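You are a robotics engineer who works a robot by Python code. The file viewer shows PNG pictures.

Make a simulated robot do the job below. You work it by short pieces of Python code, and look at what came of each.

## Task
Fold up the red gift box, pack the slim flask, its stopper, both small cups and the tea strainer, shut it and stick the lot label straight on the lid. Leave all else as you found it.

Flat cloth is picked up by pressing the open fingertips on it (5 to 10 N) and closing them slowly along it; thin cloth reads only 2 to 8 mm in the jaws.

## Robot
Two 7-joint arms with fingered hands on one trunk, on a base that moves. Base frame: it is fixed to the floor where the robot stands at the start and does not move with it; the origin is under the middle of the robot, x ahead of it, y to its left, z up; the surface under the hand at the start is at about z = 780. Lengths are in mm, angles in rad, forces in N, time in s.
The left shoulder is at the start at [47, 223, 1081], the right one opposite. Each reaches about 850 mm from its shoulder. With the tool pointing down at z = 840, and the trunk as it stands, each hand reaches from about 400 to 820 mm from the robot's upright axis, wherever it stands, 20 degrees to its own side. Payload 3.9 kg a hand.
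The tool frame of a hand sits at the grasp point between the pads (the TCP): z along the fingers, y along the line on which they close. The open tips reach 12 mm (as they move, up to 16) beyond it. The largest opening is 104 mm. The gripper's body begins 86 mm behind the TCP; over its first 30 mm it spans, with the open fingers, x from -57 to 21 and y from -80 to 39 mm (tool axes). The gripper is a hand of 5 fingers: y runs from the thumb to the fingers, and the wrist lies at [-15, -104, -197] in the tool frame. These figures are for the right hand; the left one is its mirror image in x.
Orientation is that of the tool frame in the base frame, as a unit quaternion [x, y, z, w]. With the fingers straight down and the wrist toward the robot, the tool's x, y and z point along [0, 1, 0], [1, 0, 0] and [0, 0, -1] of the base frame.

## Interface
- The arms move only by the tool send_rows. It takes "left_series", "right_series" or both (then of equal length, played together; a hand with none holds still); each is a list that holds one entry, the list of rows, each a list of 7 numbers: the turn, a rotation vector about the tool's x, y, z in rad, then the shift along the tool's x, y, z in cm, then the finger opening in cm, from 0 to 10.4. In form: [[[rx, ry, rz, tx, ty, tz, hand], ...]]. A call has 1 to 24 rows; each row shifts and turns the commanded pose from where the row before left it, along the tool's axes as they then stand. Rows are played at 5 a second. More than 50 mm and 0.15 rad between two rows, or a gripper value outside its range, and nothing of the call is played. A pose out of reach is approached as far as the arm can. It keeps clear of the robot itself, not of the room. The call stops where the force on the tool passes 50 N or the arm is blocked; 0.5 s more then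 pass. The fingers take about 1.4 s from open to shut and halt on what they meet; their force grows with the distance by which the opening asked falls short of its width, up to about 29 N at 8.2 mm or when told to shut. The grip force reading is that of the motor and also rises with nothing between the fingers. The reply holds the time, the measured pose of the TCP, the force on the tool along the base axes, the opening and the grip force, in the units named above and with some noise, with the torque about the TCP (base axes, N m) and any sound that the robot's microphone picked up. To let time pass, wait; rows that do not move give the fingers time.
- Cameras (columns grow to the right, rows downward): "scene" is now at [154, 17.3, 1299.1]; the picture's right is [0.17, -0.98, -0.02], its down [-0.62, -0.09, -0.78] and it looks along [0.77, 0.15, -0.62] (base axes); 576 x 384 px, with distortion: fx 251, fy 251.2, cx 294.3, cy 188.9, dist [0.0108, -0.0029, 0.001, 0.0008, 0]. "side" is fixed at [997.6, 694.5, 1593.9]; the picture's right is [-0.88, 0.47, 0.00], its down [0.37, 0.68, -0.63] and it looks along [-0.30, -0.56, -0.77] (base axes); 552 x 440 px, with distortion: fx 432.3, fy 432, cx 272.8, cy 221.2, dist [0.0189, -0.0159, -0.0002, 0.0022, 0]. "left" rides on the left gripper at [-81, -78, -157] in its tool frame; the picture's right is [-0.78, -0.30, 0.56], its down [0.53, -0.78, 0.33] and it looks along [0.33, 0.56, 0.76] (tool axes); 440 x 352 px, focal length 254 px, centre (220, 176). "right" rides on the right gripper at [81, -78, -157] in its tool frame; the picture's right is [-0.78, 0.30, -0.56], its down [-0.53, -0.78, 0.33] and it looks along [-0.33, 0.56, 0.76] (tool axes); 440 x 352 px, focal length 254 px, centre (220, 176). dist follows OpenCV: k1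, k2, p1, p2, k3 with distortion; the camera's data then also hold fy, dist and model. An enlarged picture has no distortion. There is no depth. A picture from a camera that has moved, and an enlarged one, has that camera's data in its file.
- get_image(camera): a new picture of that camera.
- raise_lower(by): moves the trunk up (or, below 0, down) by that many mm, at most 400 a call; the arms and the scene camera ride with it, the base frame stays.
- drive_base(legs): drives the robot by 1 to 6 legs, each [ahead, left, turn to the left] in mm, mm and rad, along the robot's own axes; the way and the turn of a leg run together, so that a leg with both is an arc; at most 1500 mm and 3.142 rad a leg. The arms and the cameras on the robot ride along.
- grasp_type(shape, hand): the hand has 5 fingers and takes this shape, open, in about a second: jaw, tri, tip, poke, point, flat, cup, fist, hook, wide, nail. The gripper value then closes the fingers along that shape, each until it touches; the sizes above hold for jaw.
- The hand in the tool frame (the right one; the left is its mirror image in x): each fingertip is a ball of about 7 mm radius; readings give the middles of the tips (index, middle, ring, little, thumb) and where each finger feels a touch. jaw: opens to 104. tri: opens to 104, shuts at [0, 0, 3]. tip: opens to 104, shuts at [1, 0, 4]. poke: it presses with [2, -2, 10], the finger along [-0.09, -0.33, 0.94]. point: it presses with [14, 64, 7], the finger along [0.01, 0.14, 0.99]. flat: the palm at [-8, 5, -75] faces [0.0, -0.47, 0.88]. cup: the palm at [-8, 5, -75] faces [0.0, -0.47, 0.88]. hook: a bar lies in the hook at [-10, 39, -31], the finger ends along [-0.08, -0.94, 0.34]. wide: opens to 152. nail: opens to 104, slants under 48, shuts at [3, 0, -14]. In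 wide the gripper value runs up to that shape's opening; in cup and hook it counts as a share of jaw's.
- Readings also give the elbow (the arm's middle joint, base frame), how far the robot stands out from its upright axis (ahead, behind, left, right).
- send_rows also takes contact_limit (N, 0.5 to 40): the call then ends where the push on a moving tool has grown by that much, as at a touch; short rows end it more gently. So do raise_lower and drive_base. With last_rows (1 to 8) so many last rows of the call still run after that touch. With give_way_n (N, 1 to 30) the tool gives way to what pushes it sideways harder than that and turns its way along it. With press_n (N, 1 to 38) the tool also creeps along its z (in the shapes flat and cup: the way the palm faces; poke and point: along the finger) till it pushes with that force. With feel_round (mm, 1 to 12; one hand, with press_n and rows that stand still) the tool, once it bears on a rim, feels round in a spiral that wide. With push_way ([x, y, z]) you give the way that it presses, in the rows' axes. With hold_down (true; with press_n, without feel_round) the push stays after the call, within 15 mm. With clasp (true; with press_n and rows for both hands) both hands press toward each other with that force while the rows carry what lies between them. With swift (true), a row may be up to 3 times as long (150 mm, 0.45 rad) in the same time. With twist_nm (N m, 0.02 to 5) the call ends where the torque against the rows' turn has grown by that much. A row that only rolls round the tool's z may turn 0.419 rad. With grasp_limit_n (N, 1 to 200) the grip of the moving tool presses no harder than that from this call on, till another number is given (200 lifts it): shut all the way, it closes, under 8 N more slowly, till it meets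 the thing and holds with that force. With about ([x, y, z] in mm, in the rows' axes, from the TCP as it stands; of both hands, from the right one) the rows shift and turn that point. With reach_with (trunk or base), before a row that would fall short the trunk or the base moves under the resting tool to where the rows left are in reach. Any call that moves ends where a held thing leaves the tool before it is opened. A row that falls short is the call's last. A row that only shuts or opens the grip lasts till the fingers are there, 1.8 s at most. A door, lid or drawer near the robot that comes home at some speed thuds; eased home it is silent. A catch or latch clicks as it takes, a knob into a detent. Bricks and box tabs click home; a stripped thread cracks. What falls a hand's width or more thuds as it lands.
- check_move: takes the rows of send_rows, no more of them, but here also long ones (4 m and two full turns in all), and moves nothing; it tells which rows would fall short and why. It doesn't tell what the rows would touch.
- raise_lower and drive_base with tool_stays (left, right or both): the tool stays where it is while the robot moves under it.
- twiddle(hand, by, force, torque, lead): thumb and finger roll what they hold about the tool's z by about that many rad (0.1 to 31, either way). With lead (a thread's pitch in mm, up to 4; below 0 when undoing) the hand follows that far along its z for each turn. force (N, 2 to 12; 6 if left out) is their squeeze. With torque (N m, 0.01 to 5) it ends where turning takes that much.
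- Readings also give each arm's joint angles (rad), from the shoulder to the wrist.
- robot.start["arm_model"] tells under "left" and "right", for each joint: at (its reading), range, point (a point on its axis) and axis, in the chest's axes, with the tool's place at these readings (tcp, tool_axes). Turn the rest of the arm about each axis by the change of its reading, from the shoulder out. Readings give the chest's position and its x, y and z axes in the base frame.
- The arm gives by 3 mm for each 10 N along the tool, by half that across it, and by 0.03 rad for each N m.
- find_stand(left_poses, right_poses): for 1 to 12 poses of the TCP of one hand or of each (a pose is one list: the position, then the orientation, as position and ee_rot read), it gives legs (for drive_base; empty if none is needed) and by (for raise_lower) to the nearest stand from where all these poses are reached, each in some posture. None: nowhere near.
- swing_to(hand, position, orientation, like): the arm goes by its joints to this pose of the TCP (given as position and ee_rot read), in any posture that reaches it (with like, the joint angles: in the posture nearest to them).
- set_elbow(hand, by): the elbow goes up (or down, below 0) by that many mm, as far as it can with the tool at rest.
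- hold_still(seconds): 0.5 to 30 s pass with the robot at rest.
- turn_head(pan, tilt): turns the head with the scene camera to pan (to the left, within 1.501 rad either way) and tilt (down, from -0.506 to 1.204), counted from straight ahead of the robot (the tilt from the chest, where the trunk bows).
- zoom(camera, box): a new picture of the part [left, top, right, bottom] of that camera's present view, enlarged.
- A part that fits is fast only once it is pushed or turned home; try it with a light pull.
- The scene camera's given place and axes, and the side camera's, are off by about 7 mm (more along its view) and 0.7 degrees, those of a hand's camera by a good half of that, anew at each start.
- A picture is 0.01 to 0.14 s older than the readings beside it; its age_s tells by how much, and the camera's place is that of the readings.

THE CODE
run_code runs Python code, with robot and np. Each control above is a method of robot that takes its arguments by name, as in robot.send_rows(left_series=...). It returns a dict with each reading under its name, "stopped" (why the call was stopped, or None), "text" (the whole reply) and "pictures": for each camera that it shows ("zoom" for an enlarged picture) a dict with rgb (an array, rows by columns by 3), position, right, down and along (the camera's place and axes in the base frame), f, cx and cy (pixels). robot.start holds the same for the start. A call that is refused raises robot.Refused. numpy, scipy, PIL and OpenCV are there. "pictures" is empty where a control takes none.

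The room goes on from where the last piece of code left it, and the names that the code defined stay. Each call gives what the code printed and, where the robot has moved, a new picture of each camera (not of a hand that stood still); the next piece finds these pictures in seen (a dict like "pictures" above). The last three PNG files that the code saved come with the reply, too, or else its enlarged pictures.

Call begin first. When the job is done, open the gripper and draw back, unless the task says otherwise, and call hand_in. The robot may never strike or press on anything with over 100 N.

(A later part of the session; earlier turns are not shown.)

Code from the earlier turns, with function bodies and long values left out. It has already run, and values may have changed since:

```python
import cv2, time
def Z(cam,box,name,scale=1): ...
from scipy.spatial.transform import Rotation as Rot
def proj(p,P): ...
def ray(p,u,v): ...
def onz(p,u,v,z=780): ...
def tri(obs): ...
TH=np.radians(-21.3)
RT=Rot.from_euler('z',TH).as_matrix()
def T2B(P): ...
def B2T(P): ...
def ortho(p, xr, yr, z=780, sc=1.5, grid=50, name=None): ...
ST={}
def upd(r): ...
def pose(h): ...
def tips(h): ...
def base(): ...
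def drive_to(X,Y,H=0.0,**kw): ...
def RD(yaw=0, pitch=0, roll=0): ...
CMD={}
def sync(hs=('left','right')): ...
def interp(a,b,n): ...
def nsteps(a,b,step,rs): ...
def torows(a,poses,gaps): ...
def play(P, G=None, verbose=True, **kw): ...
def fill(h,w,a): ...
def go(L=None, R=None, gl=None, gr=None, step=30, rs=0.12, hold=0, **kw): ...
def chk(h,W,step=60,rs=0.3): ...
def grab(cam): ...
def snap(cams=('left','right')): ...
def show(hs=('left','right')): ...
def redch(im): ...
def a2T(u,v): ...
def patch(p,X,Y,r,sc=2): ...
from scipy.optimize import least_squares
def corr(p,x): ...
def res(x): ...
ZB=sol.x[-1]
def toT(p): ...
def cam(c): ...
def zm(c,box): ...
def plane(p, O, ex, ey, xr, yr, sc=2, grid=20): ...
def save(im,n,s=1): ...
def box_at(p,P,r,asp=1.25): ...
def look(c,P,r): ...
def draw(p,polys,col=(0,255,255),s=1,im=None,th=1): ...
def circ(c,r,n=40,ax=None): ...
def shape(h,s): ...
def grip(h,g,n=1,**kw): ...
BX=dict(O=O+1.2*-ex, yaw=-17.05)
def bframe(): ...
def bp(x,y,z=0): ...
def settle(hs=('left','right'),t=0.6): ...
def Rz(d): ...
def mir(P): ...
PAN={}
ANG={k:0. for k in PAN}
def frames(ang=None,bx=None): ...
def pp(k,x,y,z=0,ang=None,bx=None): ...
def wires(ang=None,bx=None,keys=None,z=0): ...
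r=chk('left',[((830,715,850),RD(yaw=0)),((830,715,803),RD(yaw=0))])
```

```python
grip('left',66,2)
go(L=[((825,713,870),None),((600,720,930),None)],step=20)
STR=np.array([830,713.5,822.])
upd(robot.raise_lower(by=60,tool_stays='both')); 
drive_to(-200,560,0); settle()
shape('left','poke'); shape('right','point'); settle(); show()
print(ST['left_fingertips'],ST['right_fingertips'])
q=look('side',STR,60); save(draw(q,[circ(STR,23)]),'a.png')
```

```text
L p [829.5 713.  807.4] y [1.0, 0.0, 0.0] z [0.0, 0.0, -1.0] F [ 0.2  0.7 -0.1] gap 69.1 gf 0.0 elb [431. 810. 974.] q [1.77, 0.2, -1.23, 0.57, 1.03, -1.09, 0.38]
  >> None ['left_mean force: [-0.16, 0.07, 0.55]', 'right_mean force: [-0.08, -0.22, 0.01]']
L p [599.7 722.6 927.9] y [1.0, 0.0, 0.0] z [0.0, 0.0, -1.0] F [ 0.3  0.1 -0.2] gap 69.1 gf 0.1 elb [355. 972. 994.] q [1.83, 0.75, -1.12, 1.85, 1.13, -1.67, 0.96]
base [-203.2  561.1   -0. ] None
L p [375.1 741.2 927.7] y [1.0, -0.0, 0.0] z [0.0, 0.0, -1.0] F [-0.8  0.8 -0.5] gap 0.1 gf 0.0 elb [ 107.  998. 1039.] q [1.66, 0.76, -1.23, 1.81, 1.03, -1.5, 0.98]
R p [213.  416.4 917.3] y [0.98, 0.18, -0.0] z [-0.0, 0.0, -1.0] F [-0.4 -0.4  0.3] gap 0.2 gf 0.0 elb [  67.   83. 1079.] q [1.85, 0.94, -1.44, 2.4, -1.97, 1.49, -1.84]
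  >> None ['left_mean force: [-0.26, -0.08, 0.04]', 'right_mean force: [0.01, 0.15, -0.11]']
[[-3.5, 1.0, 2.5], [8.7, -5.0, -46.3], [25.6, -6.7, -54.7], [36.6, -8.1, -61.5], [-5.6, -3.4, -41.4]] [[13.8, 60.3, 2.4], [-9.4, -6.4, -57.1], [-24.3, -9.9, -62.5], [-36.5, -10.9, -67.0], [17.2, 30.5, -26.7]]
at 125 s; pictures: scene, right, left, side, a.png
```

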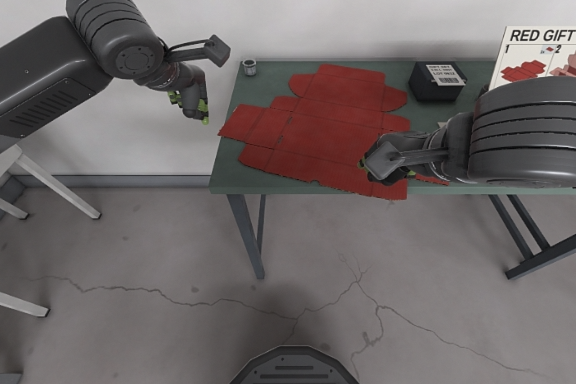

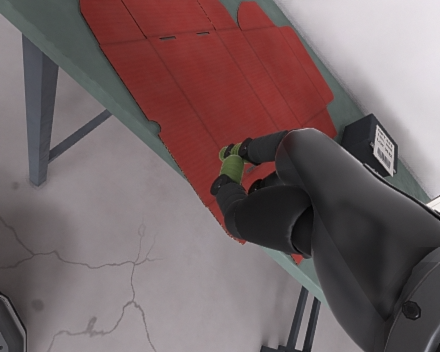

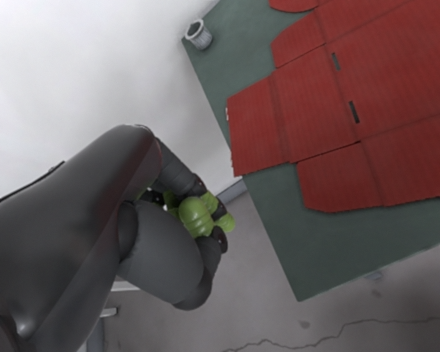

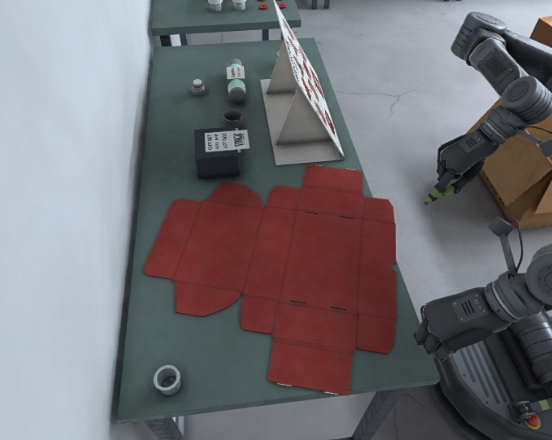

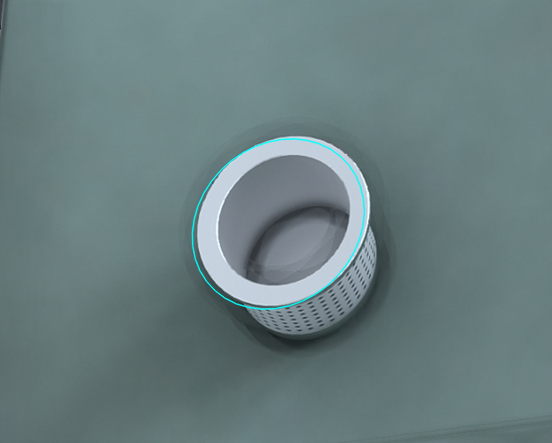

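```python
TIP={}
def settip(h,i=0): TIP[h]=np.array(ST[h+'_fingertips'][i]); return TIP[h]
settip('left');settip('right')
def tp(h,P,R): return (np.asarray(P,float)-R@TIP[h],R)
def RB(yaw=0,pitch=0,roll=0): return RD(BX['yaw']+yaw,pitch,roll)
for yw in (-40,-55,-70):
    chk('left',[tp('left',bp(10,12,80),RB(yw,15)),tp('left',bp(10,12,5),RB(yw,15))])
def frontpt(th,x=112,rho=70): return pp('front',x,-81.5-rho,-3-7.5,{'front':th})
for yw,pt in((10,45),(25,45),(25,35)):
    Rr=RB(yw,pt)
    chk('right',[tp('right',bp(112,-230,40),Rr),tp('right',bp(112,-200,-25),Rr)]+[tp('right',frontpt(t),Rr) for t in (-10,30,60,90,120,150)])
print(frontpt(0))
```

```text
left every row is in reach
left fingertips at the last pose, as now bent (base frame): [[627.0, 236.0, 791.0], [635.0, 255.0, 838.0], [650.0, 264.0, 845.0], [661.0, 269.0, 851.0], [621.0, 250.0, 832.0]]
left left hand would fall short: row 1, 2 (row 1: the arm is stretched; short by 6.0 mm and 0.017 rad; the last pose is in reach with the trunk moved by -150.0 mm; with reach_with the robot looks for a place from which the rows are in reach)
left fingertips at the last pose, as now bent (base frame): [[627.0, 236.0, 791.0], [640.0, 253.0, 838.0], [656.0, 257.0, 845.0], [668.0, 259.0, 852.0], [625.0, 251.0, 832.0]]
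left left hand would fall short: row 1, 2 (row 1: the arm is stretched; short by 39.0 mm and 0.175 rad; the last pose is in reach with the trunk moved by -100.0 mm; with reach_with the robot looks for a place from which the rows are in reach)
left fingertips at the last pose, as now bent (base frame): [[627.0, 235.0, 791.0], [644.0, 249.0, 838.0], [660.0, 248.0, 845.0], [673.0, 247.0, 852.0], [629.0, 251.0, 832.0]]
right right hand would fall short: row 1, 2, 3, 4, 5, 6, 7, 8 (row 1: joint 4 at its end (1 is at the shoulder); short by 113.0 mm and 0.698 rad; another posture of the arm reaches the last pose; with reach_with the robot looks for a place from which the rows are in reach)
right fingertips at the last pose, as now bent (base frame): [[530.0, 180.0, 826.0], [441.0, 202.0, 820.0], [428.0, 192.0, 822.0], [421.0, 183.0, 825.0], [496.0, 204.0, 826.0]]
right right hand would fall short: row 1, 2, 3, 4, 5, 6, 7, 8 (row 1: joint 4 at its end (1 is at the shoulder); short by 113.0 mm and 0.663 rad; another posture of the arm reaches the last pose; with reach_with the robot looks for a place from which the rows are in reach)
right fingertips at the last pose, as now bent (base frame): [[530.0, 180.0, 826.0], [438.0, 178.0, 820.0], [429.0, 165.0, 822.0], [424.0, 154.0, 825.0], [492.0, 195.0, 826.0]]
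right right hand would fall short: row 1, 2, 3, 4, 5, 6, 7, 8 (row 1: joint 4 at its end (1 is at the shoulder); short by 104.0 mm and 0.489 rad; another posture of the arm reaches the last pose; with reach_with the robot looks for a place from which the rows are in reach)
right fingertips at the last pose, as now bent (base frame): [[530.0, 180.0, 826.0], [439.0, 178.0, 836.0], [430.0, 165.0, 839.0], [425.0, 154.0, 842.0], [492.0, 194.0, 833.0]]
[309.9 398.4 774.4]
at 125 s; pictures: scene, side
```

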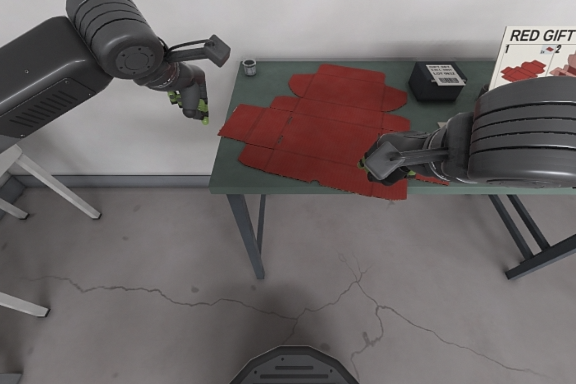

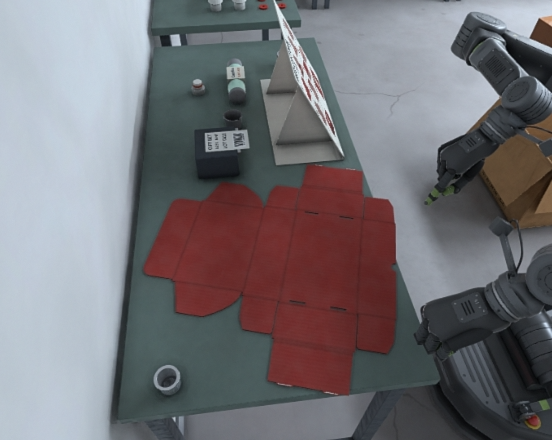

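```python
AM=robot.start['arm_model']
def rotm(a,t):
    K=np.array([[0,-a[2],a[1]],[a[2],0,-a[0]],[-a[1],a[0],0]]); return np.eye(3)+np.sin(t)*K+(1-np.cos(t))*K@K
for h in AM:
    AM[h]['A']=np.array([np.array(a)/np.linalg.norm(a) for a in AM[h]['axis']]); AM[h]['P']=np.array(AM[h]['point']); AM[h]['rg']=np.array(AM[h]['range'])
def fkc(h,q):
    m=AM[h]; R=np.eye(3); t=np.zeros(3); pts=[];axs=[]
    for i in range(7):
        pts.append(R@m['P'][i]+t); axs.append(R@m['A'][i])
        Ri=rotm(m['A'][i],q[i]-m['at'][i]); t=t+R@(m['P'][i]-Ri@m['P'][i]); R=R@Ri
    return R@np.array(m['tcp'])+t, R@np.array(m['tool_axes']).T, np.array(pts), np.array(axs)
def chest(): return B2T(ST['chest position']), RT.T@np.array(ST['chest axes']).T
for h in AM:
    c,Rc=chest(); p_,R_,pts,_=fkc(h,ST[h+'_joint angles']); print(c+Rc@p_,pose(h)[0]); print((c+pts@Rc.T).round())
print(chest(),base(),ST['trunk travel left (down, up)'])
m=AM['left']; print(np.linalg.norm(m['P'][3]-m['P'][1]),np.linalg.norm(m['P'][5]-m['P'][3]))
for q4 in (0.03,1,2,2.51):
    q=np.array(m['at']);q[3]=q4;pts=fkc('left',q)[2];print(q4,np.linalg.norm(pts[5]-pts[1]))
```

```text
[373.1 739.9 929.5] [375.1 741.2 927.7]
[[-145.  713. 1053.]
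 [-145.  782. 1053.]
 [ -74.  850. 1047.]
 [ 104.  995. 1040.]
 [ 168.  925. 1068.]
 [ 268.  755. 1126.]
 [ 301.  755. 1083.]]
[208.8 415.5 916.8] [213.  416.4 917.3]
[[-145.  406. 1053.]
 [-145.  336. 1052.]
 [ -87.  257. 1059.]
 [  64.   84. 1080.]
 [  92.  178. 1094.]
 [ 110.  382. 1114.]
 [ 142.  388. 1070.]]
(array([-182.5,  559.7, 1058.4]), array([[ 1. , -0. ,  0.2],
       [ 0. ,  1. ,  0. ],
       [-0.2,  0. ,  1. ]])) (np.float64(-203.20616130018843), np.float64(561.1141292193968), np.float64(-0.001244869325207787)) [-177.0, 214.0]
328.151763670409 303.0296025143418
0.03 630.4410954517951
1 572.091821786721
2 374.5793022931699
2.51 234.85333817708957
at 125 s; pictures: none, as the robot has not moved
```

```python
CH=np.array([[996.6,50,0.235],[1058.4,21,0.16],[1085.7,7,0.1304],[1216,-25,0.0167],[1275,-25,0.0]])
print(np.round(ST['chest axes'],3).tolist())
CH[1,2]=np.arcsin(ST['chest axes'][2][0]*np.cos(TH)+ST['chest axes'][2][1]*np.sin(TH))
def chest_at(X,Y,H,z):
    dx=np.interp(z,CH[:,0],CH[:,1]); pt=np.interp(z,CH[:,0],CH[:,2])
    Rb=Rot.from_euler('z',H).as_matrix(); return np.array([X,Y,z])+Rb@[dx,0,0], Rb@Rot.from_euler('y',pt).as_matrix()
def ik(h,p,R,q,it=30,ch=None):
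    c,Rc=ch or chest(); pc=Rc.T@(p-c); Rcs=Rc.T@R; q=np.array(q,float); rg=AM[h]['rg']; mid=rg.mean(1); half=(rg[:,1]-rg[:,0])/2
    for k in range(it):
        t,Rt,pts,ax=fkc(h,q); e=np.r_[(pc-t)/300,Rot.from_matrix(Rcs@Rt.T).as_rotvec()]
        J=np.r_[np.cross(ax,t-pts).T/300,ax.T]; Jp=J.T@np.linalg.inv(J@J.T+1e-3*np.eye(6))
        u=(q-mid)/half; g=-0.35*u**7
        dq=Jp@e+(np.eye(7)-Jp@J)@g*(k<it-3); n=np.abs(dq).max()
        q=np.clip(q+dq*min(1,0.4/max(n,1e-9)),rg[:,0],rg[:,1])
        if n<2e-3: break
    t,Rt,pts,ax=fkc(h,q); err=np.linalg.norm(pc-t)+300*Rot.from_matrix(Rcs@Rt.T).magnitude()
    return q,err,c+pts@Rc.T
def margin(h,poses,ch,q0=None,det=False):
    q=np.array(q0 if q0 is not None else AM[h]['at']); rg=AM[h]['rg']; worst=9; c,Rc=ch; out=[]
    for i,(p,R) in enumerate(poses):
        q,err,pts=ik(h,p,R,q,it=40 if i==0 else 15,ch=ch)
        mj=np.minimum(q-rg[:,0],rg[:,1]-q); mj[3]=min(mj[3],(q[3]-0.35)*0.8)
        w=Rc.T@(pts[5]-c); body=(np.hypot(w[0]-0,w[1]*0.8)-260)/200
        m_=min(mj.min(),body,0.6)-err/30; worst=min(worst,m_)
        if det: print(np.round(q,2).tolist(),round(err,1),'elb',pts[3].round(),'wr',pts[5].round(),round(m_,2))
    return worst
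def beststand(Lp,Rp,Xs,Ys,Hs,zs,top=6):
    out=[]
    for X in Xs:
      for Y in Ys:
        for H in Hs:
          for z in zs:
            ch=chest_at(X,Y,np.radians(H),z); ok=True
            for h,ps,sg in(('left',Lp,1),('right',Rp,-1)):
                S=ch[0]+ch[1]@[38,sg*223,0]
                for p,R in ps:
                    d=np.linalg.norm(p+R@[15*sg,-104,-197]-S)
                    if not 260<d<622: ok=False
            if not ok: continue
            a=margin('left',Lp,ch) if Lp else 9; b=margin('right',Rp,ch) if Rp and a>-0.1 else (9 if not Rp else -9)
            out.append((round(min(a,b),2),round(a,2),round(b,2),X,Y,H,z))
    out.sort(key=lambda o:-(o[0]+0.05*(min(o[1],1)+min(o[2],1))))
    for o in out[:top]: print([float(v) for v in o])
    return out
t=time.time()
Lp=[tp('left',bp(10,12,60),RB(-45,10)),tp('left',bp(10,12,5),RB(-45,10))]
Rr=RB(30,40); Rp=[tp('right',bp(112,-190,-25),Rr)]+[tp('right',frontpt(t_),Rr) for t_ in (60,150)]
o=beststand(Lp,Rp,[-260,-200,-140],[500,580,660],[0,-17,-35],[1060,1150]); print(time.time()-t)
```

```text
[[0.919, -0.358, -0.165], [0.363, 0.932, 0.0], [0.154, -0.06, 0.986]]
[0.1, 0.46, 0.1, -200.0, 660.0, -35.0, 1150.0]
[0.08, 0.43, 0.08, -260.0, 660.0, -35.0, 1060.0]
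[0.07, 0.6, 0.07, -140.0, 660.0, -35.0, 1150.0]
[0.06, 0.6, 0.06, -200.0, 660.0, -35.0, 1060.0]
[0.05, 0.6, 0.05, -140.0, 660.0, -35.0, 1060.0]
[0.01, 0.6, 0.01, -140.0, 660.0, -17.0, 1060.0]
1.6904854774475098
at 125 s; pictures: none, as the robot has not moved
```

```python
QN={'left':[1.66,0.76,-1.23,1.81,1.03,-1.5,0.98],'right':[1.66,0.76,-1.23,1.81,1.03,-1.5,0.98]}
for h in QN: AM[h]['q0']=QN[h]; print(fkc(h,QN[h])[0],np.round(fkc(h,QN[h])[1],2).tolist())
def margin(h,poses,ch,q0=None,det=False):
    q=np.array(q0 if q0 is not None else QN[h]); rg=AM[h]['rg']; worst=9; c,Rc=ch; out=[]
    for i,(p,R) in enumerate(poses):
        q,err,pts=ik(h,p,R,q,it=40 if i==0 else 15,ch=ch)
        mj=np.minimum(q-rg[:,0],rg[:,1]-q); mj[3]=min(mj[3],(q[3]-0.35)*0.8)
        w=Rc.T@(pts[5]-c); body=(np.hypot(w[0]-0,w[1]*0.8)-240)/200
        m_=min(mj.min(),body,0.6)-err/30; worst=min(worst,m_)
        if det: print(np.round(q,2).tolist(),round(err,1),'elb',pts[3].round(),'wr',pts[5].round(),round(m_,2))
    return worst
o=beststand(Lp,Rp,[-260,-200,-140],[500,580,660,720],[0,-17,-35],[1060,1150])
margin('right',Rp,chest_at(o[0][3],o[0][4],np.radians(o[0][5]),o[0][6]),det=True)
```

```text
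[570.8 178.5 -31.9] [[0.0, 0.98, 0.18], [1.0, -0.0, -0.01], [-0.01, 0.18, -0.98]]
[ 570.8 -179.2  -32. ] [[-0.0, 0.98, 0.18], [1.0, 0.0, 0.01], [0.01, 0.18, -0.98]]
[0.6, 0.6, 0.6, -200.0, 660.0, -35.0, 1060.0]
[0.6, 0.6, 0.6, -140.0, 660.0, -35.0, 1150.0]
[0.6, 0.6, 0.6, -140.0, 720.0, -35.0, 1060.0]
[0.59, 0.6, 0.59, -200.0, 580.0, -35.0, 1060.0]
[0.58, 0.58, 0.6, -200.0, 720.0, -35.0, 1060.0]
[0.54, 0.58, 0.54, -140.0, 720.0, -35.0, 1150.0]
[0.84, 0.64, -1.26, 1.83, -0.22, -0.3, 1.1] 0.0 elb [-240.  195.  845.] wr [ 32. 325. 807.] 0.6
[1.2, 0.59, -1.41, 1.75, 0.06, -0.35, 1.1] 0.0 elb [-174.  167.  914.] wr [ 94. 305. 887.] 0.6
[1.33, 0.35, -1.5, 1.27, 0.16, -0.11, 1.09] 0.0 elb [-98. 200. 933.] wr [189. 276. 873.] 0.6
at 125 s; pictures: none, as the robot has not moved
```

```python
def swing(h,P,R,like=None):
    r=upd(robot.swing_to(hand=h,position=[float(v) for v in T2B(P)],orientation=[float(v) for v in Rot.from_matrix(RT@R).as_quat()],**({'like':[float(v) for v in like]} if like is not None else {})))
    CMD[h]=(np.array(P,float),R); show([h]); return r
drive_to(-220,660,np.radians(-35)); settle(); show()
tgt=(np.array([120,250,950.]),RB(20,20))
q,err,pts=ik('right',*tgt,QN['right']); print(np.round(q,2),err)
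swing('right',*tgt,like=q)
```

```text
base [-214.7  651.4   -0.6] None
L p [356.7 464.4 929.7] y [0.81, -0.59, 0.0] z [0.0, 0.0, -1.0] F [0.5 0.1 0.4] gap 0.1 gf 0.1 elb [ 286.  831. 1042.] q [1.66, 0.76, -1.23, 1.81, 1.03, -1.5, 0.98]
R p [ 34.  296.3 916.6] y [0.9, -0.43, -0.01] z [-0.01, 0.0, -1.0] F [ 0.5 -0.4 -0.1] gap 0.2 gf 0.1 elb [-279.  118. 1078.] q [1.86, 0.94, -1.44, 2.4, -1.97, 1.49, -1.84]
  >> None ['left_mean force: [0.07, 0.04, -0.03]', 'right_mean force: [-0.62, 0.04, 0.17]']
[ 1.5  1.  -1.1  2.1  1.2 -0.9  0.5] 0.016247368948326197
R p [120.2 250.  951.3] y [0.94, 0.05, 0.34] z [0.34, 0.02, -0.94] F [ 0.3 -0.1  0.2] gap 0.2 gf 0.1 elb [-316.  116. 1015.] q [1.48, 1.03, -1.1, 2.14, 1.18, -0.94, 0.49]
at 133 s; pictures: scene, right, left, side
```

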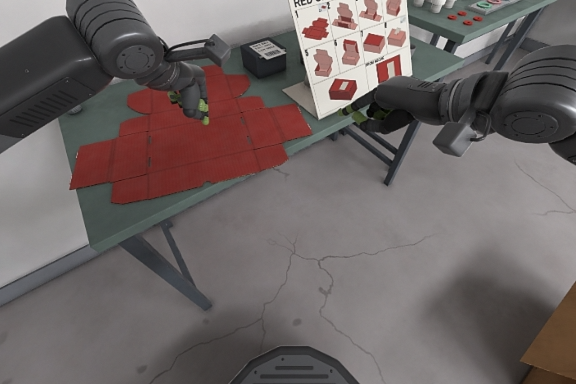

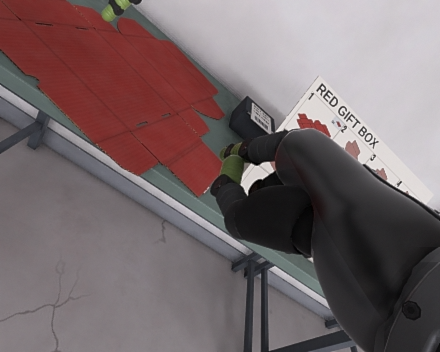

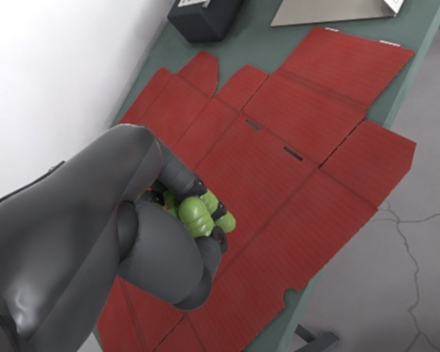

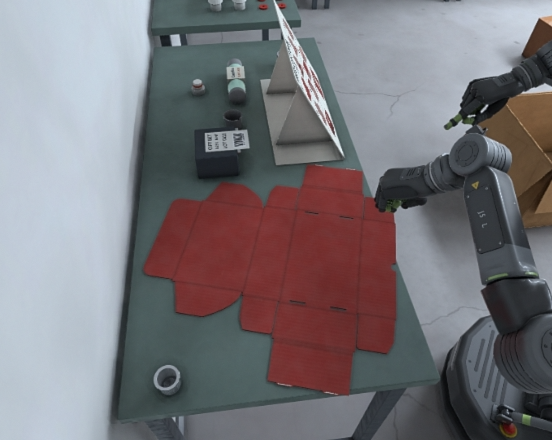

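```python
upd(robot.turn_head(pan=0.3,tilt=0.6)); settle()
Rl=RB(-70,0)
r=chk('left',[tp('left',bp(0,15,60),Rl),tp('left',bp(0,15,5),Rl)])
Rr=RB(20,40)
r2=chk('right',[tp('right',bp(112,-215,-25),Rr)]+[tp('right',frontpt(t),Rr) for t in (-10,30,60,90,120,150)])
if 'every row' in r['text'] and 'every row' in r2['text']:
    go(L=tp('left',bp(0,15,40),Rl),R=tp('right',bp(112,-215,-20),Rr),hold=2)
    go(L=tp('left',bp(0,15,0),Rl),contact_limit=3,step=10)
    play({'left':[CMD['left']]*6},press_n=10,hold_down=True)
    print(tips('left')[0],tips('right')[0])
```

```text
left every row is in reach
left fingertips at the last pose, as now bent (base frame): [[634.0, 241.0, 789.0], [647.0, 242.0, 839.0], [663.0, 240.0, 847.0], [674.0, 237.0, 854.0], [632.0, 246.0, 833.0]]
right every row is in reach
right fingertips at the last pose, as now bent (base frame): [[531.0, 179.0, 825.0], [439.0, 185.0, 827.0], [429.0, 173.0, 830.0], [423.0, 162.0, 834.0], [494.0, 197.0, 828.0]]
L p [507.5 458.6 827.1] y [0.05, -1.0, 0.0] z [0.0, -0.0, -1.0] F [ 0.3  0.3 -0.1] gap 0.1 gf 0.0 elb [ 283.  758. 1000.] q [1.52, 0.53, -1.09, 0.72, 1.63, -1.21, -0.83]
R p [203.1 402.1 728. ] y [0.77, 0.04, 0.64] z [0.64, 0.03, -0.77] F [-0.5 -0.5  0.5] gap 0.2 gf 0.0 elb [-275.  239.  797.] q [0.63, 0.52, -1.1, 1.95, -0.29, -0.56, 0.96]
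  >> None ['left_mean force: [0.04, -0.23, 0.01]', 'right_mean force: [0.22, -0.38, -0.09]']
L p [506.4 457.1 794.6] y [0.05, -1.0, 0.0] z [0.0, -0.0, -1.0] F [-0.6  0.3 -0.1] gap 0.1 gf 0.0 elb [277. 752. 986.] q [1.47, 0.52, -1.07, 0.7, 1.62, -1.17, -0.87]
  >> stopped in row 4 (left hand): the force on the tool changed by as much as was asked; the commanded pose now lies on the row's line, as far along as the tool got ["stopped in row 4 (left hand): the force on the tool changed by as much as was asked; the commanded pose now lies on the row's line, as far along as the tool got"]
L p [506.1 458.  793.1] y [0.05, -1.0, 0.01] z [0.0, -0.01, -1.0] F [-2.3 -0.9  8.8] gap 0.1 gf 0.0 elb [278. 753. 987.] q [1.47, 0.51, -1.07, 0.69, 1.62, -1.17, -0.88]
  >> None ['left_mean force: [-1.31, -0.75, 8.13]', 'left_still pressing with: 10', 'left_touch: [[-5.0, 1.7, 10.2], -, -, -, -]', 'right_mean force: [-0.06, -0.11, 0.06]']
[502.5 459.1 791.6] [249.6 418.4 765. ]
at 142 s; pictures: scene, right, left, side
```

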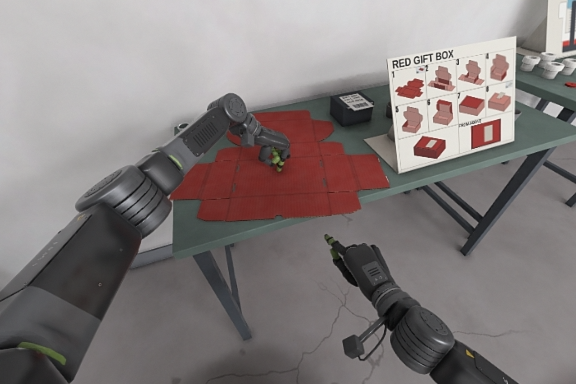

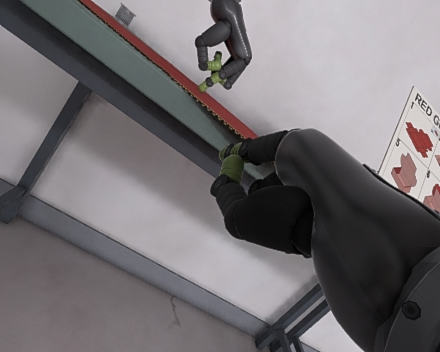

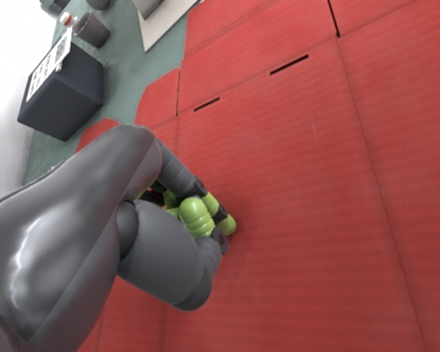

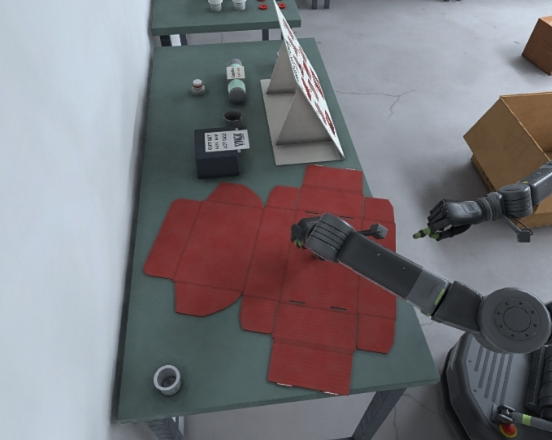

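```python
def MF(h): 
    v=ST.get(h+'_mean force'); return None if v is None else np.round(B2T(v),2).tolist()
def hs(t=1.0):
    upd(robot.hold_still(seconds=t)); return ST['text']
Rr=RB(20,40)
go(R=tp('right',frontpt(-14,rho=72),Rr),step=15,contact_limit=4); print(tips('right')[0])
go(R=[tp('right',frontpt(t),Rr) for t in (-5,5,15)],hold=4,contact_limit=6)
go(R=[tp('right',frontpt(t),Rr) for t in (25,35,45)],hold=4,contact_limit=6)
q=look('side',bp(60,-100,30),170); save(draw(q,wires({'front':45}),s=1.6),'a.png')
```

```text
R p [265.7 383.4 719.8] y [0.77, 0.04, 0.64] z [0.64, 0.03, -0.77] F [0.  0.  0.6] gap 0.2 gf 0.0 elb [-222.  242.  804.] q [0.76, 0.41, -1.11, 1.7, -0.2, -0.47, 0.94]
  >> None ['left_still pressing with: 10', 'left_touch: [[-4.8, 4.5, 10.4], -, -, -, -]']
[312.6 399.9 756.7]
R p [261.9 382.4 754.3] y [0.77, 0.04, 0.64] z [0.64, 0.03, -0.77] F [-2.4 -0.5 -3. ] gap 96.1 gf 0.1 elb [-219.  224.  819.] q [0.83, 0.44, -1.14, 1.79, -0.13, -0.56, 0.94]
  >> None ['left_mean force: [2.44, -0.36, 11.32]', 'left_still pressing with: 10', 'left_touch: [[-5.1, 6.2, 11.8], -, -, -, -]', 'right_mean force: [-3.11, 0.64, -3.38]', 'right_touch: [[11.6, 69.2, -12.6], -, -, -, -]']
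R p [278.1 377.7 788.2] y [0.77, 0.04, 0.64] z [0.64, 0.03, -0.77] F [-2.9 -1.  -4.5] gap 0.0 gf 0.0 elb [-196.  216.  839.] q [0.93, 0.43, -1.15, 1.8, -0.02, -0.61, 0.91]
  >> None ['left_mean force: [3.46, 0.27, 11.88]', 'left_still pressing with: 10', 'left_touch: [[-3.8, 6.7, 10.8], -, -, -, -]', 'right_mean force: [-3.34, 0.42, -3.6]', 'right_touch: [[11.0, 69.7, -3.4], -, -, -, -]']
at 150 s; pictures: scene, right, left, side, a.png
```

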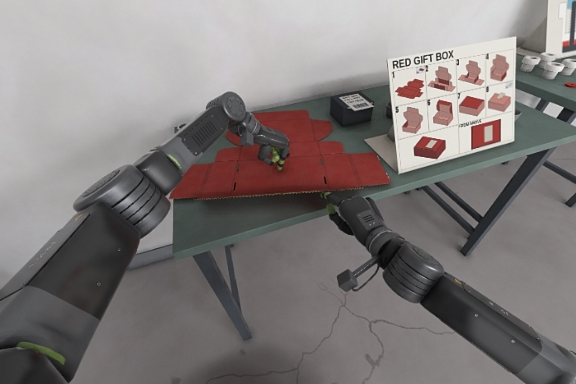

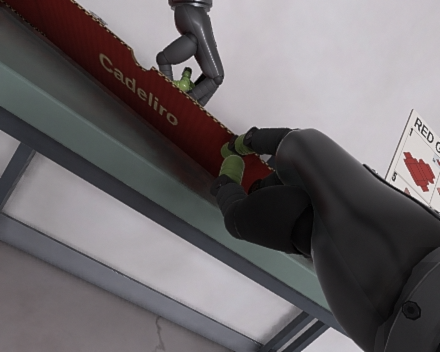

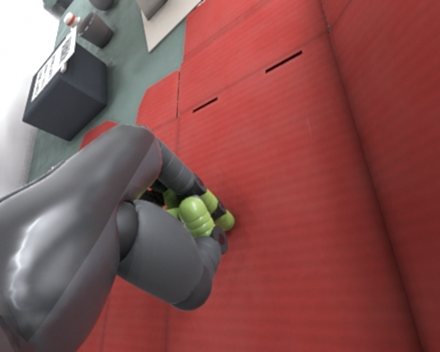

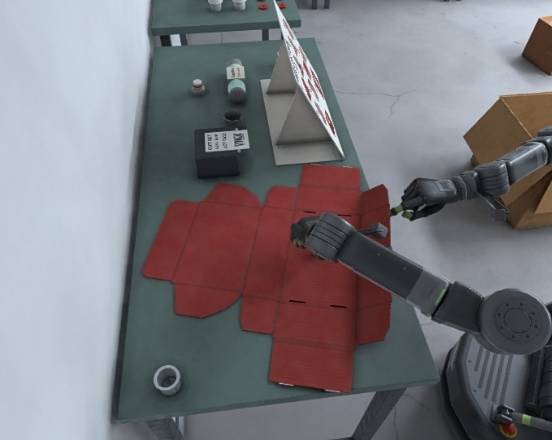

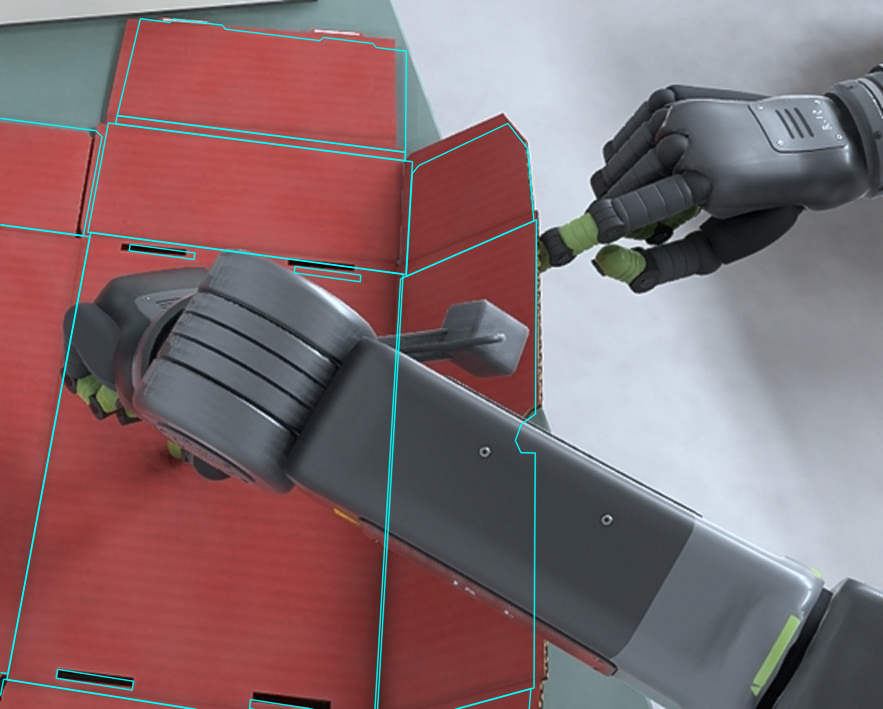

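```python
from matplotlib.path import Path as MPath
```

```text
Traceback (most recent call last):
  File "code36", line 2, in <module>
    from matplotlib.path import Path as MPath
ModuleNotFoundError: No module named 'matplotlib'
at 150 s; pictures: none, as the robot has not moved
```

```python
def redness(rgb):
    im=rgb.astype('f4'); return (im[...,0]-np.maximum(im[...,1],im[...,2]))/(im[...,0]+12)
SAMP={}
for k,(par,pt,ax,poly) in PAN.items():
    P=np.array(poly,float); area=0.5*np.sum(P[:,0]*np.roll(P[:,1],-1)-np.roll(P[:,0],-1)*P[:,1]); S=[]
    loops=[(P,np.sign(area))]
    for Pl,sg in loops:
        for a,b in zip(Pl,np.roll(Pl,-1,0)):
            L_=np.linalg.norm(b-a)
            if L_<6: continue
            n=max(1,int(L_/7)); t=(b-a)/L_; nn=sg*np.array([t[1],-t[0]])
            for s_ in (np.arange(n)+0.5)/n: S.append([*(a+(b-a)*s_),*t,*nn])
    SAMP[k]=np.array(S)
SLOTS=np.array([[sx*a,sy*b,0,1,sx*n_,0] for sx in(-1,1) for sy in(-1,1) for a,n_ in((125,1),(129.5,-1)) for b in(33,43,53)]+[[sx*127.2,sy*b,1,0,0,sy*n_] for sx in(-1,1) for sy in(-1,1) for b,n_ in((26,1),(60,-1))],float)
def hit(F,o,P,skip=None,margin=1.0):
    # for rays o->P: nearest hit param (fraction) over the panels
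    best=np.full(len(P),np.inf)
    for k,(R,t) in F.items():
        if k==skip: continue
        ol=R.T@(o-t); Pl=(P-t)@R; d=Pl-ol
        with np.errstate(divide='ignore',invalid='ignore'): s_=(-1.5-ol[2])/d[:,2]
        X=ol[:2]+s_[:,None]*d[:,:2]; poly=np.array(PAN[k][3],float); ins=np.zeros(len(P),bool)
        for a,b in zip(poly,np.roll(poly,-1,0)):
            if a[1]!=b[1]: ins^=((a[1]>X[:,1])!=(b[1]>X[:,1]))&(X[:,0]<(b[0]-a[0])*(X[:,1]-a[1])/(b[1]-a[1])+a[0])
        best=np.where(ins&(s_>0)&(s_<best),s_,best)
    return best
def setpar(x,free):
    bx=dict(O=np.array(BX['O'],float),yaw=BX['yaw'],tilt=list(BX.get('tilt',[0,0]))); ang=dict(ANG)
    for n,v in zip(free,x):
        if n in'XYZ': bx['O']['XYZ'.index(n)]+=v
        elif n=='yaw': bx['yaw']+=v
        elif n=='tx': bx['tilt'][0]+=v
        elif n=='ty': bx['tilt'][1]+=v
        else: ang[n]+=v
    return ang,bx
def fit(ps,free,rng=(14,9,5,3,2),commit=True,prior=None,quiet=False):
    x=np.zeros(len(free)); RI=[cv2.GaussianBlur(redness(p['rgb']),(0,0),0.8) for p in ps]; RC=[cv2.GaussianBlur(p['rgb'][...,0].astype('f4'),(0,0),0.7) for p in ps]
    for rg in rng:
        ang,bx=setpar(x,free); F=frames(ang,bx); obs=[]
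        for pi,p in enumerate(ps):
            o=p['position']; H,W=RI[pi].shape
            for k,S in list(SAMP.items())+([('slot',SLOTS)] if rg<=5 else []):
                kk='floor' if k=='slot' else k; R,t=F[kk]; z=0 if (R.T@(o-t))[2]>-1.5 else -3
                Pl=np.c_[S[:,:2],np.full(len(S),z)]; P=Pl@R.T+t; uv,dep=proj(p,P)
                tv=proj(p,P+S[:,2:4]@R[:,:2].T)[0]-uv; nv=proj(p,P+S[:,4:6]@R[:,:2].T)[0]-uv
                n=np.c_[tv[:,1],-tv[:,0]]; n/=np.linalg.norm(n,axis=1)[:,None]+1e-9; sg=(n*nv).sum(1); n*=np.sign(sg)[:,None]; ppm=p['f']/dep
                ok=(dep>30)&(uv[:,0]>4)&(uv[:,0]<W-4)&(uv[:,1]>4)&(uv[:,1]<H-4)&(np.abs(sg)>0.12*ppm)&(hit(F,o,P,kk)>0.995)
                if k!='slot':
                    Po=P+4*(n[:,:1]*p['right']+n[:,1:]*p['down']); ok&=~np.isfinite(hit(F,o,Po))
                for i in np.where(ok)[0]:
                    r_=(rg if k!='slot' else 2.2)*ppm[i]+1; s_=np.arange(-r_,r_,0.5); pts=(uv[i]+s_[:,None]*n[i]).astype('f4')
                    pr=cv2.remap(RI[pi] if k!='slot' else RC[pi]/250,pts[None,:,0],pts[None,:,1],cv2.INTER_LINEAR,borderMode=cv2.BORDER_REPLICATE)[0]
                    if len(pr)<8: continue
                    g=pr[:-4]-pr[4:]; j=np.argmax(g*(1-0.3*np.abs(s_[2:-2])/r_))
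                    if g[j]>0.09: obs.append((pi,kk,Pl[i],n[i],uv[i]+s_[j+2]*n[i],ppm[i]))
        G={}
        for o_ in obs: G.setdefault((o_[0],o_[1]),[]).append(o_[2:])
        G={k:[np.array(a) for a in zip(*v)] for k,v in G.items()}
        def rs(x):
            F=frames(*setpar(x,free)); out=[]
            for (pi,k),(Pl,n,uv,ppm) in G.items(): out.append(((proj(ps[pi],Pl@F[k][0].T+F[k][1])[0]-uv)*n).sum(1)/ppm)
            return np.r_[np.concatenate(out),x*0.02]
        x=least_squares(rs,x,loss='cauchy',f_scale=max(0.5,rg/5),diff_step=None).x
    r_=rs(x)[:-len(x)]; ang,bx=setpar(x,free); cnt={}; i=0
    for (pi,k),v in G.items():
        m=len(v[0]); cnt[k]=cnt.get(k,0)+int((np.abs(r_[i:i+m])<1).sum()); i+=m
    if not quiet: print('fit n',len(r_),'med',round(float(np.median(np.abs(r_))),2),'O',bx['O'],'yaw',round(bx['yaw'],2),'tilt',np.round(bx['tilt'],1),{k:(round(float(ang[k]),1),cnt.get(k,0)) for k in free if k in ang})
    if commit: BX.update(bx); ANG.update(ang)
    return ang,bx
def views(P=None,r=300,cs=('side','scene')):
    P=bp(0,40,30) if P is None else P
    return [look(c,P,r) for c in cs]
def ov(ps,name='a.png',s=1.3,on=True):
    ims=[draw(p,wires(z=-1.5) if on else [],s=s) for p in ps]; H=max(i.shape[0] for i in ims)
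    save(np.hstack([np.pad(i,((0,H-i.shape[0]),(0,0),(0,0))) for i in ims]),name)
ANG['front']=42
t=time.time(); ps=views(); fit(ps+[cam('right'),cam('left')],['X','Y','Z','yaw','tx','ty','front','back','endL','endR']); ov(ps); print(time.time()-t); print(tips('left')[0])
```

```text
fit n 698 med 0.3 O [489.8 459.6 787.6] yaw -16.01 tilt [-2.5 -0.2] {'front': (39.0, 73), 'back': (2.7, 2), 'endL': (-0.2, 10), 'endR': (-0.1, 9)}
15.139050245285034
[505.4 457.4 793.3]
at 150 s; pictures: a.png
```

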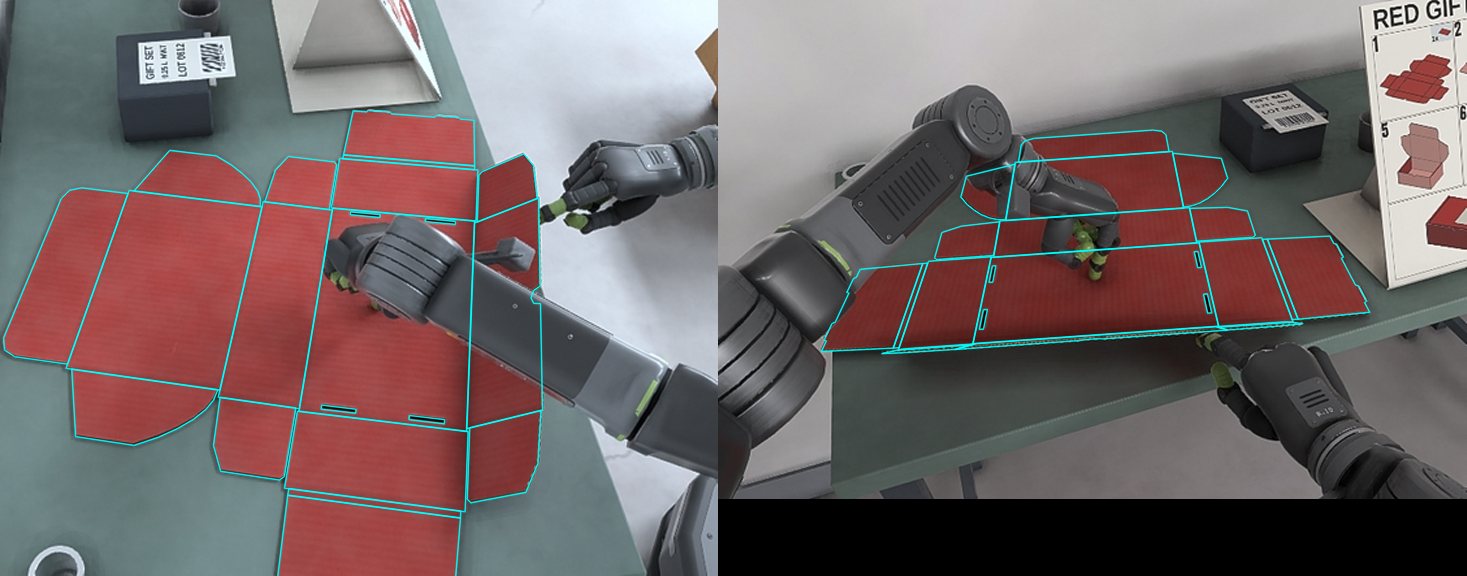

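```python
play({'left':[CMD['left']]*6},press_n=18,hold_down=True)
BX['tilt']=[0,0]; BX['O'][2]=ZB; ANG.update(back=0,endL=0,endR=0)
go(R=[tp('right',frontpt(t),Rr) for t in (35,25,15,5)],hold=3)
ANG['front']=22
ps=views(); fit(ps+[cam('right')],['X','Y','yaw','front'],rng=(20,9,3)); ov(ps)
```

```text
L p [508.  459.2 794. ] y [0.05, -1.0, 0.02] z [0.01, -0.02, -1.0] F [ 0.6  0.4 17.3] gap 0.1 gf 0.1 elb [277. 758. 985.] q [1.46, 0.52, -1.06, 0.68, 1.63, -1.16, -0.89]
  >> None ['left_mean force: [1.09, 0.73, 16.24]', 'left_still pressing with: 18', 'left_touch: [[-5.0, 7.3, 10.7], -, -, -, -]', 'right_mean force: [-1.77, 0.67, -4.22]', 'right_touch: [[10.6, 70.5, -3.5], -, -, -, -]']
R p [265.6 380.9 744.4] y [0.76, 0.04, 0.64] z [0.64, 0.03, -0.77] F [-0.4  0.7 -0.2] gap 0.0 gf 0.0 elb [-217.  228.  820.] q [0.82, 0.43, -1.14, 1.75, -0.15, -0.52, 0.95]
  >> None ['left_mean force: [1.49, -0.17, 18.71]', 'left_still pressing with: 18', 'left_touch: [[-4.3, 6.5, 11.2], -, -, -, -]', 'right_mean force: [0.06, 0.04, 0.06]']
fit n 680 med 0.29 O [489.4 459.7 784.9] yaw -15.98 tilt [0 0] {'front': (22.6, 108)}
at 153 s; pictures: scene, right, left, side, a.png
```

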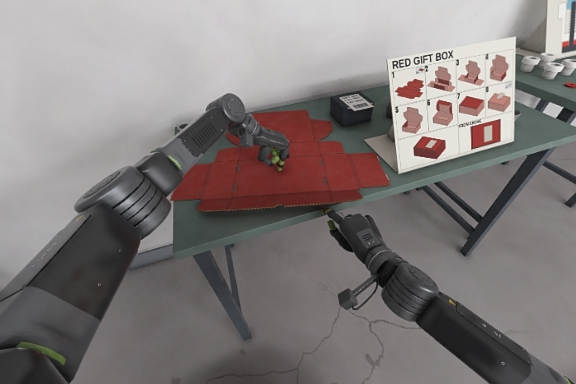

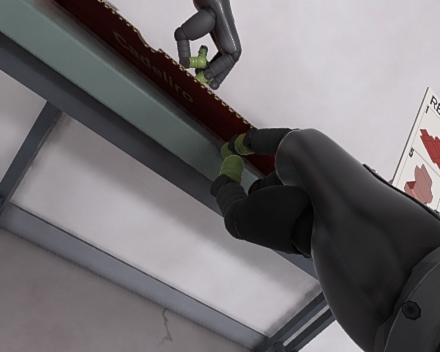

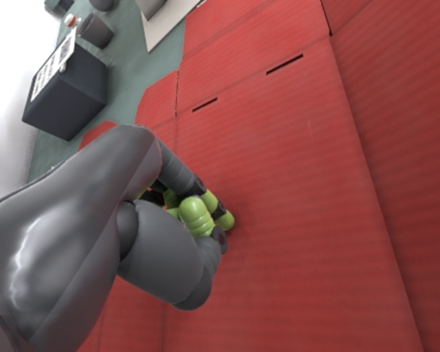

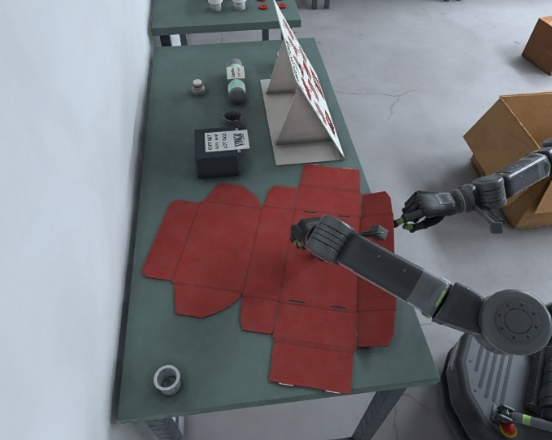

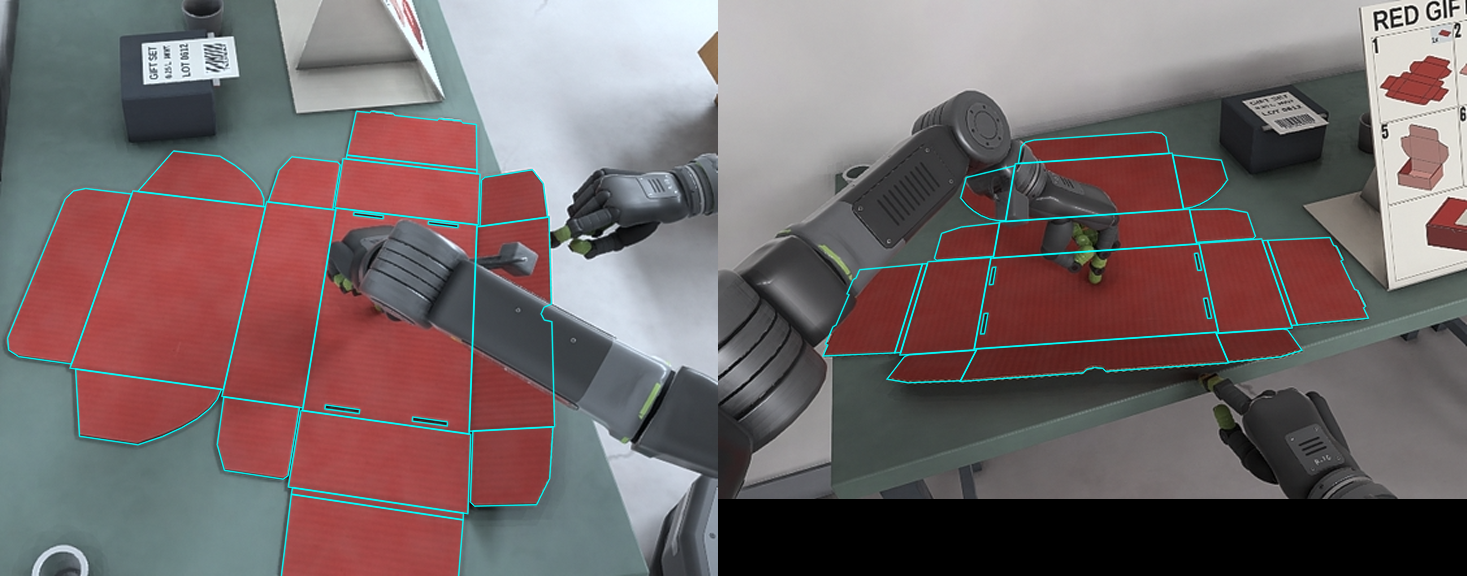

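```python
go(R=[tp('right',frontpt(15),Rr),tp('right',frontpt(15,x=45),Rr)],contact_limit=6,verbose=False)
for a in ((25,40,55),(70,80,90),(100,110)):
    r=go(R=[tp('right',frontpt(t,x=45),Rr) for t in a],hold=3,step=10,contact_limit=8)
    if r['stopped']: break
ANG['front']=107
ps=views(); fit(ps+[cam('right')],['X','Y','yaw','front'],rng=(14,6,3)); ov(ps,'b.png')
go(R=[tp('right',frontpt(t,x=45),Rr) for t in (95,80,65,50)],hold=3,step=10)
ANG['front']=80
ps=views(); fit(ps+[cam('right')],['X','Y','yaw','front'],rng=(22,12,6,3)); ov(ps)
```

```text
R p [305.  438.2 796.2] y [0.77, 0.05, 0.64] z [0.64, 0.03, -0.77] F [-2.2 -0.6 -4.5] gap 96.0 gf 0.1 elb [-154.  254.  828.] q [0.93, 0.25, -1.16, 1.74, -0.08, -0.71, 0.89]
  >> None ['left_mean force: [0.8, 0.94, 18.74]', 'left_still pressing with: 18', 'left_touch: [[-4.0, 7.3, 10.4], -, -, -, -]', 'right_mean force: [-2.45, 0.91, -3.88]', 'right_touch: [[9.8, 68.2, -0.2], -, -, -, -]']
R p [343.8 430.  815.2] y [0.77, 0.05, 0.64] z [0.64, 0.03, -0.77] F [-2.5  1.8 -1.9] gap 0.0 gf 0.0 elb [-125.  259.  844.] q [1.02, 0.19, -1.16, 1.61, 0.01, -0.66, 0.86]
  >> None ['left_mean force: [1.11, 0.79, 18.98]', 'left_still pressing with: 18', 'left_touch: [[-4.4, 6.6, 10.8], -, -, -, -]', 'right_mean force: [-2.22, 1.63, -2.58]', 'right_touch: [[11.0, 69.8, 4.3], -, -, -, -]']
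R p [367.6 420.4 815.5] y [0.76, 0.05, 0.65] z [0.65, 0.04, -0.76] F [-1.7  1.4  0. ] gap 0.0 gf 0.1 elb [-110.  259.  858.] q [1.08, 0.16, -1.17, 1.5, 0.03, -0.6, 0.87]
  >> None ['left_mean force: [0.97, 0.38, 18.63]', 'left_still pressing with: 18', 'left_touch: [[-5.5, 7.3, 10.8], -, -, -, -]', 'right_mean force: [-2.01, 2.58, -0.4]', 'right_touch: [[11.7, 69.3, 2.5], -, -, -, -]']
fit n 727 med 0.69 O [488.8 459.7 784.9] yaw -15.92 tilt [0 0] {'front': (87.4, 46)}
!! off right 9.1 0.045
R p [300.4 440.1 802.8] y [0.74, 0.05, 0.67] z [0.67, 0.04, -0.74] F [-7.3  1.3 10.8] gap 0.0 gf 0.1 elb [-162.  257.  819.] q [0.89, 0.26, -1.14, 1.76, -0.13, -0.68, 0.9]
  >> None ['left_mean force: [2.9, -2.19, 18.06]', 'left_still pressing with: 18', 'left_touch: [[-3.9, 8.0, 10.7], -, -, -, -]', 'right_mean force: [-5.89, 2.92, 11.35]', 'right_touch: [[11.2, 70.1, 4.1], -, -, -, -]']
fit n 747 med 0.45 O [489.3 459.9 784.9] yaw -15.98 tilt [0 0] {'front': (52.9, 102)}
at 168 s; pictures: scene, right, side, b.png, a.png
```

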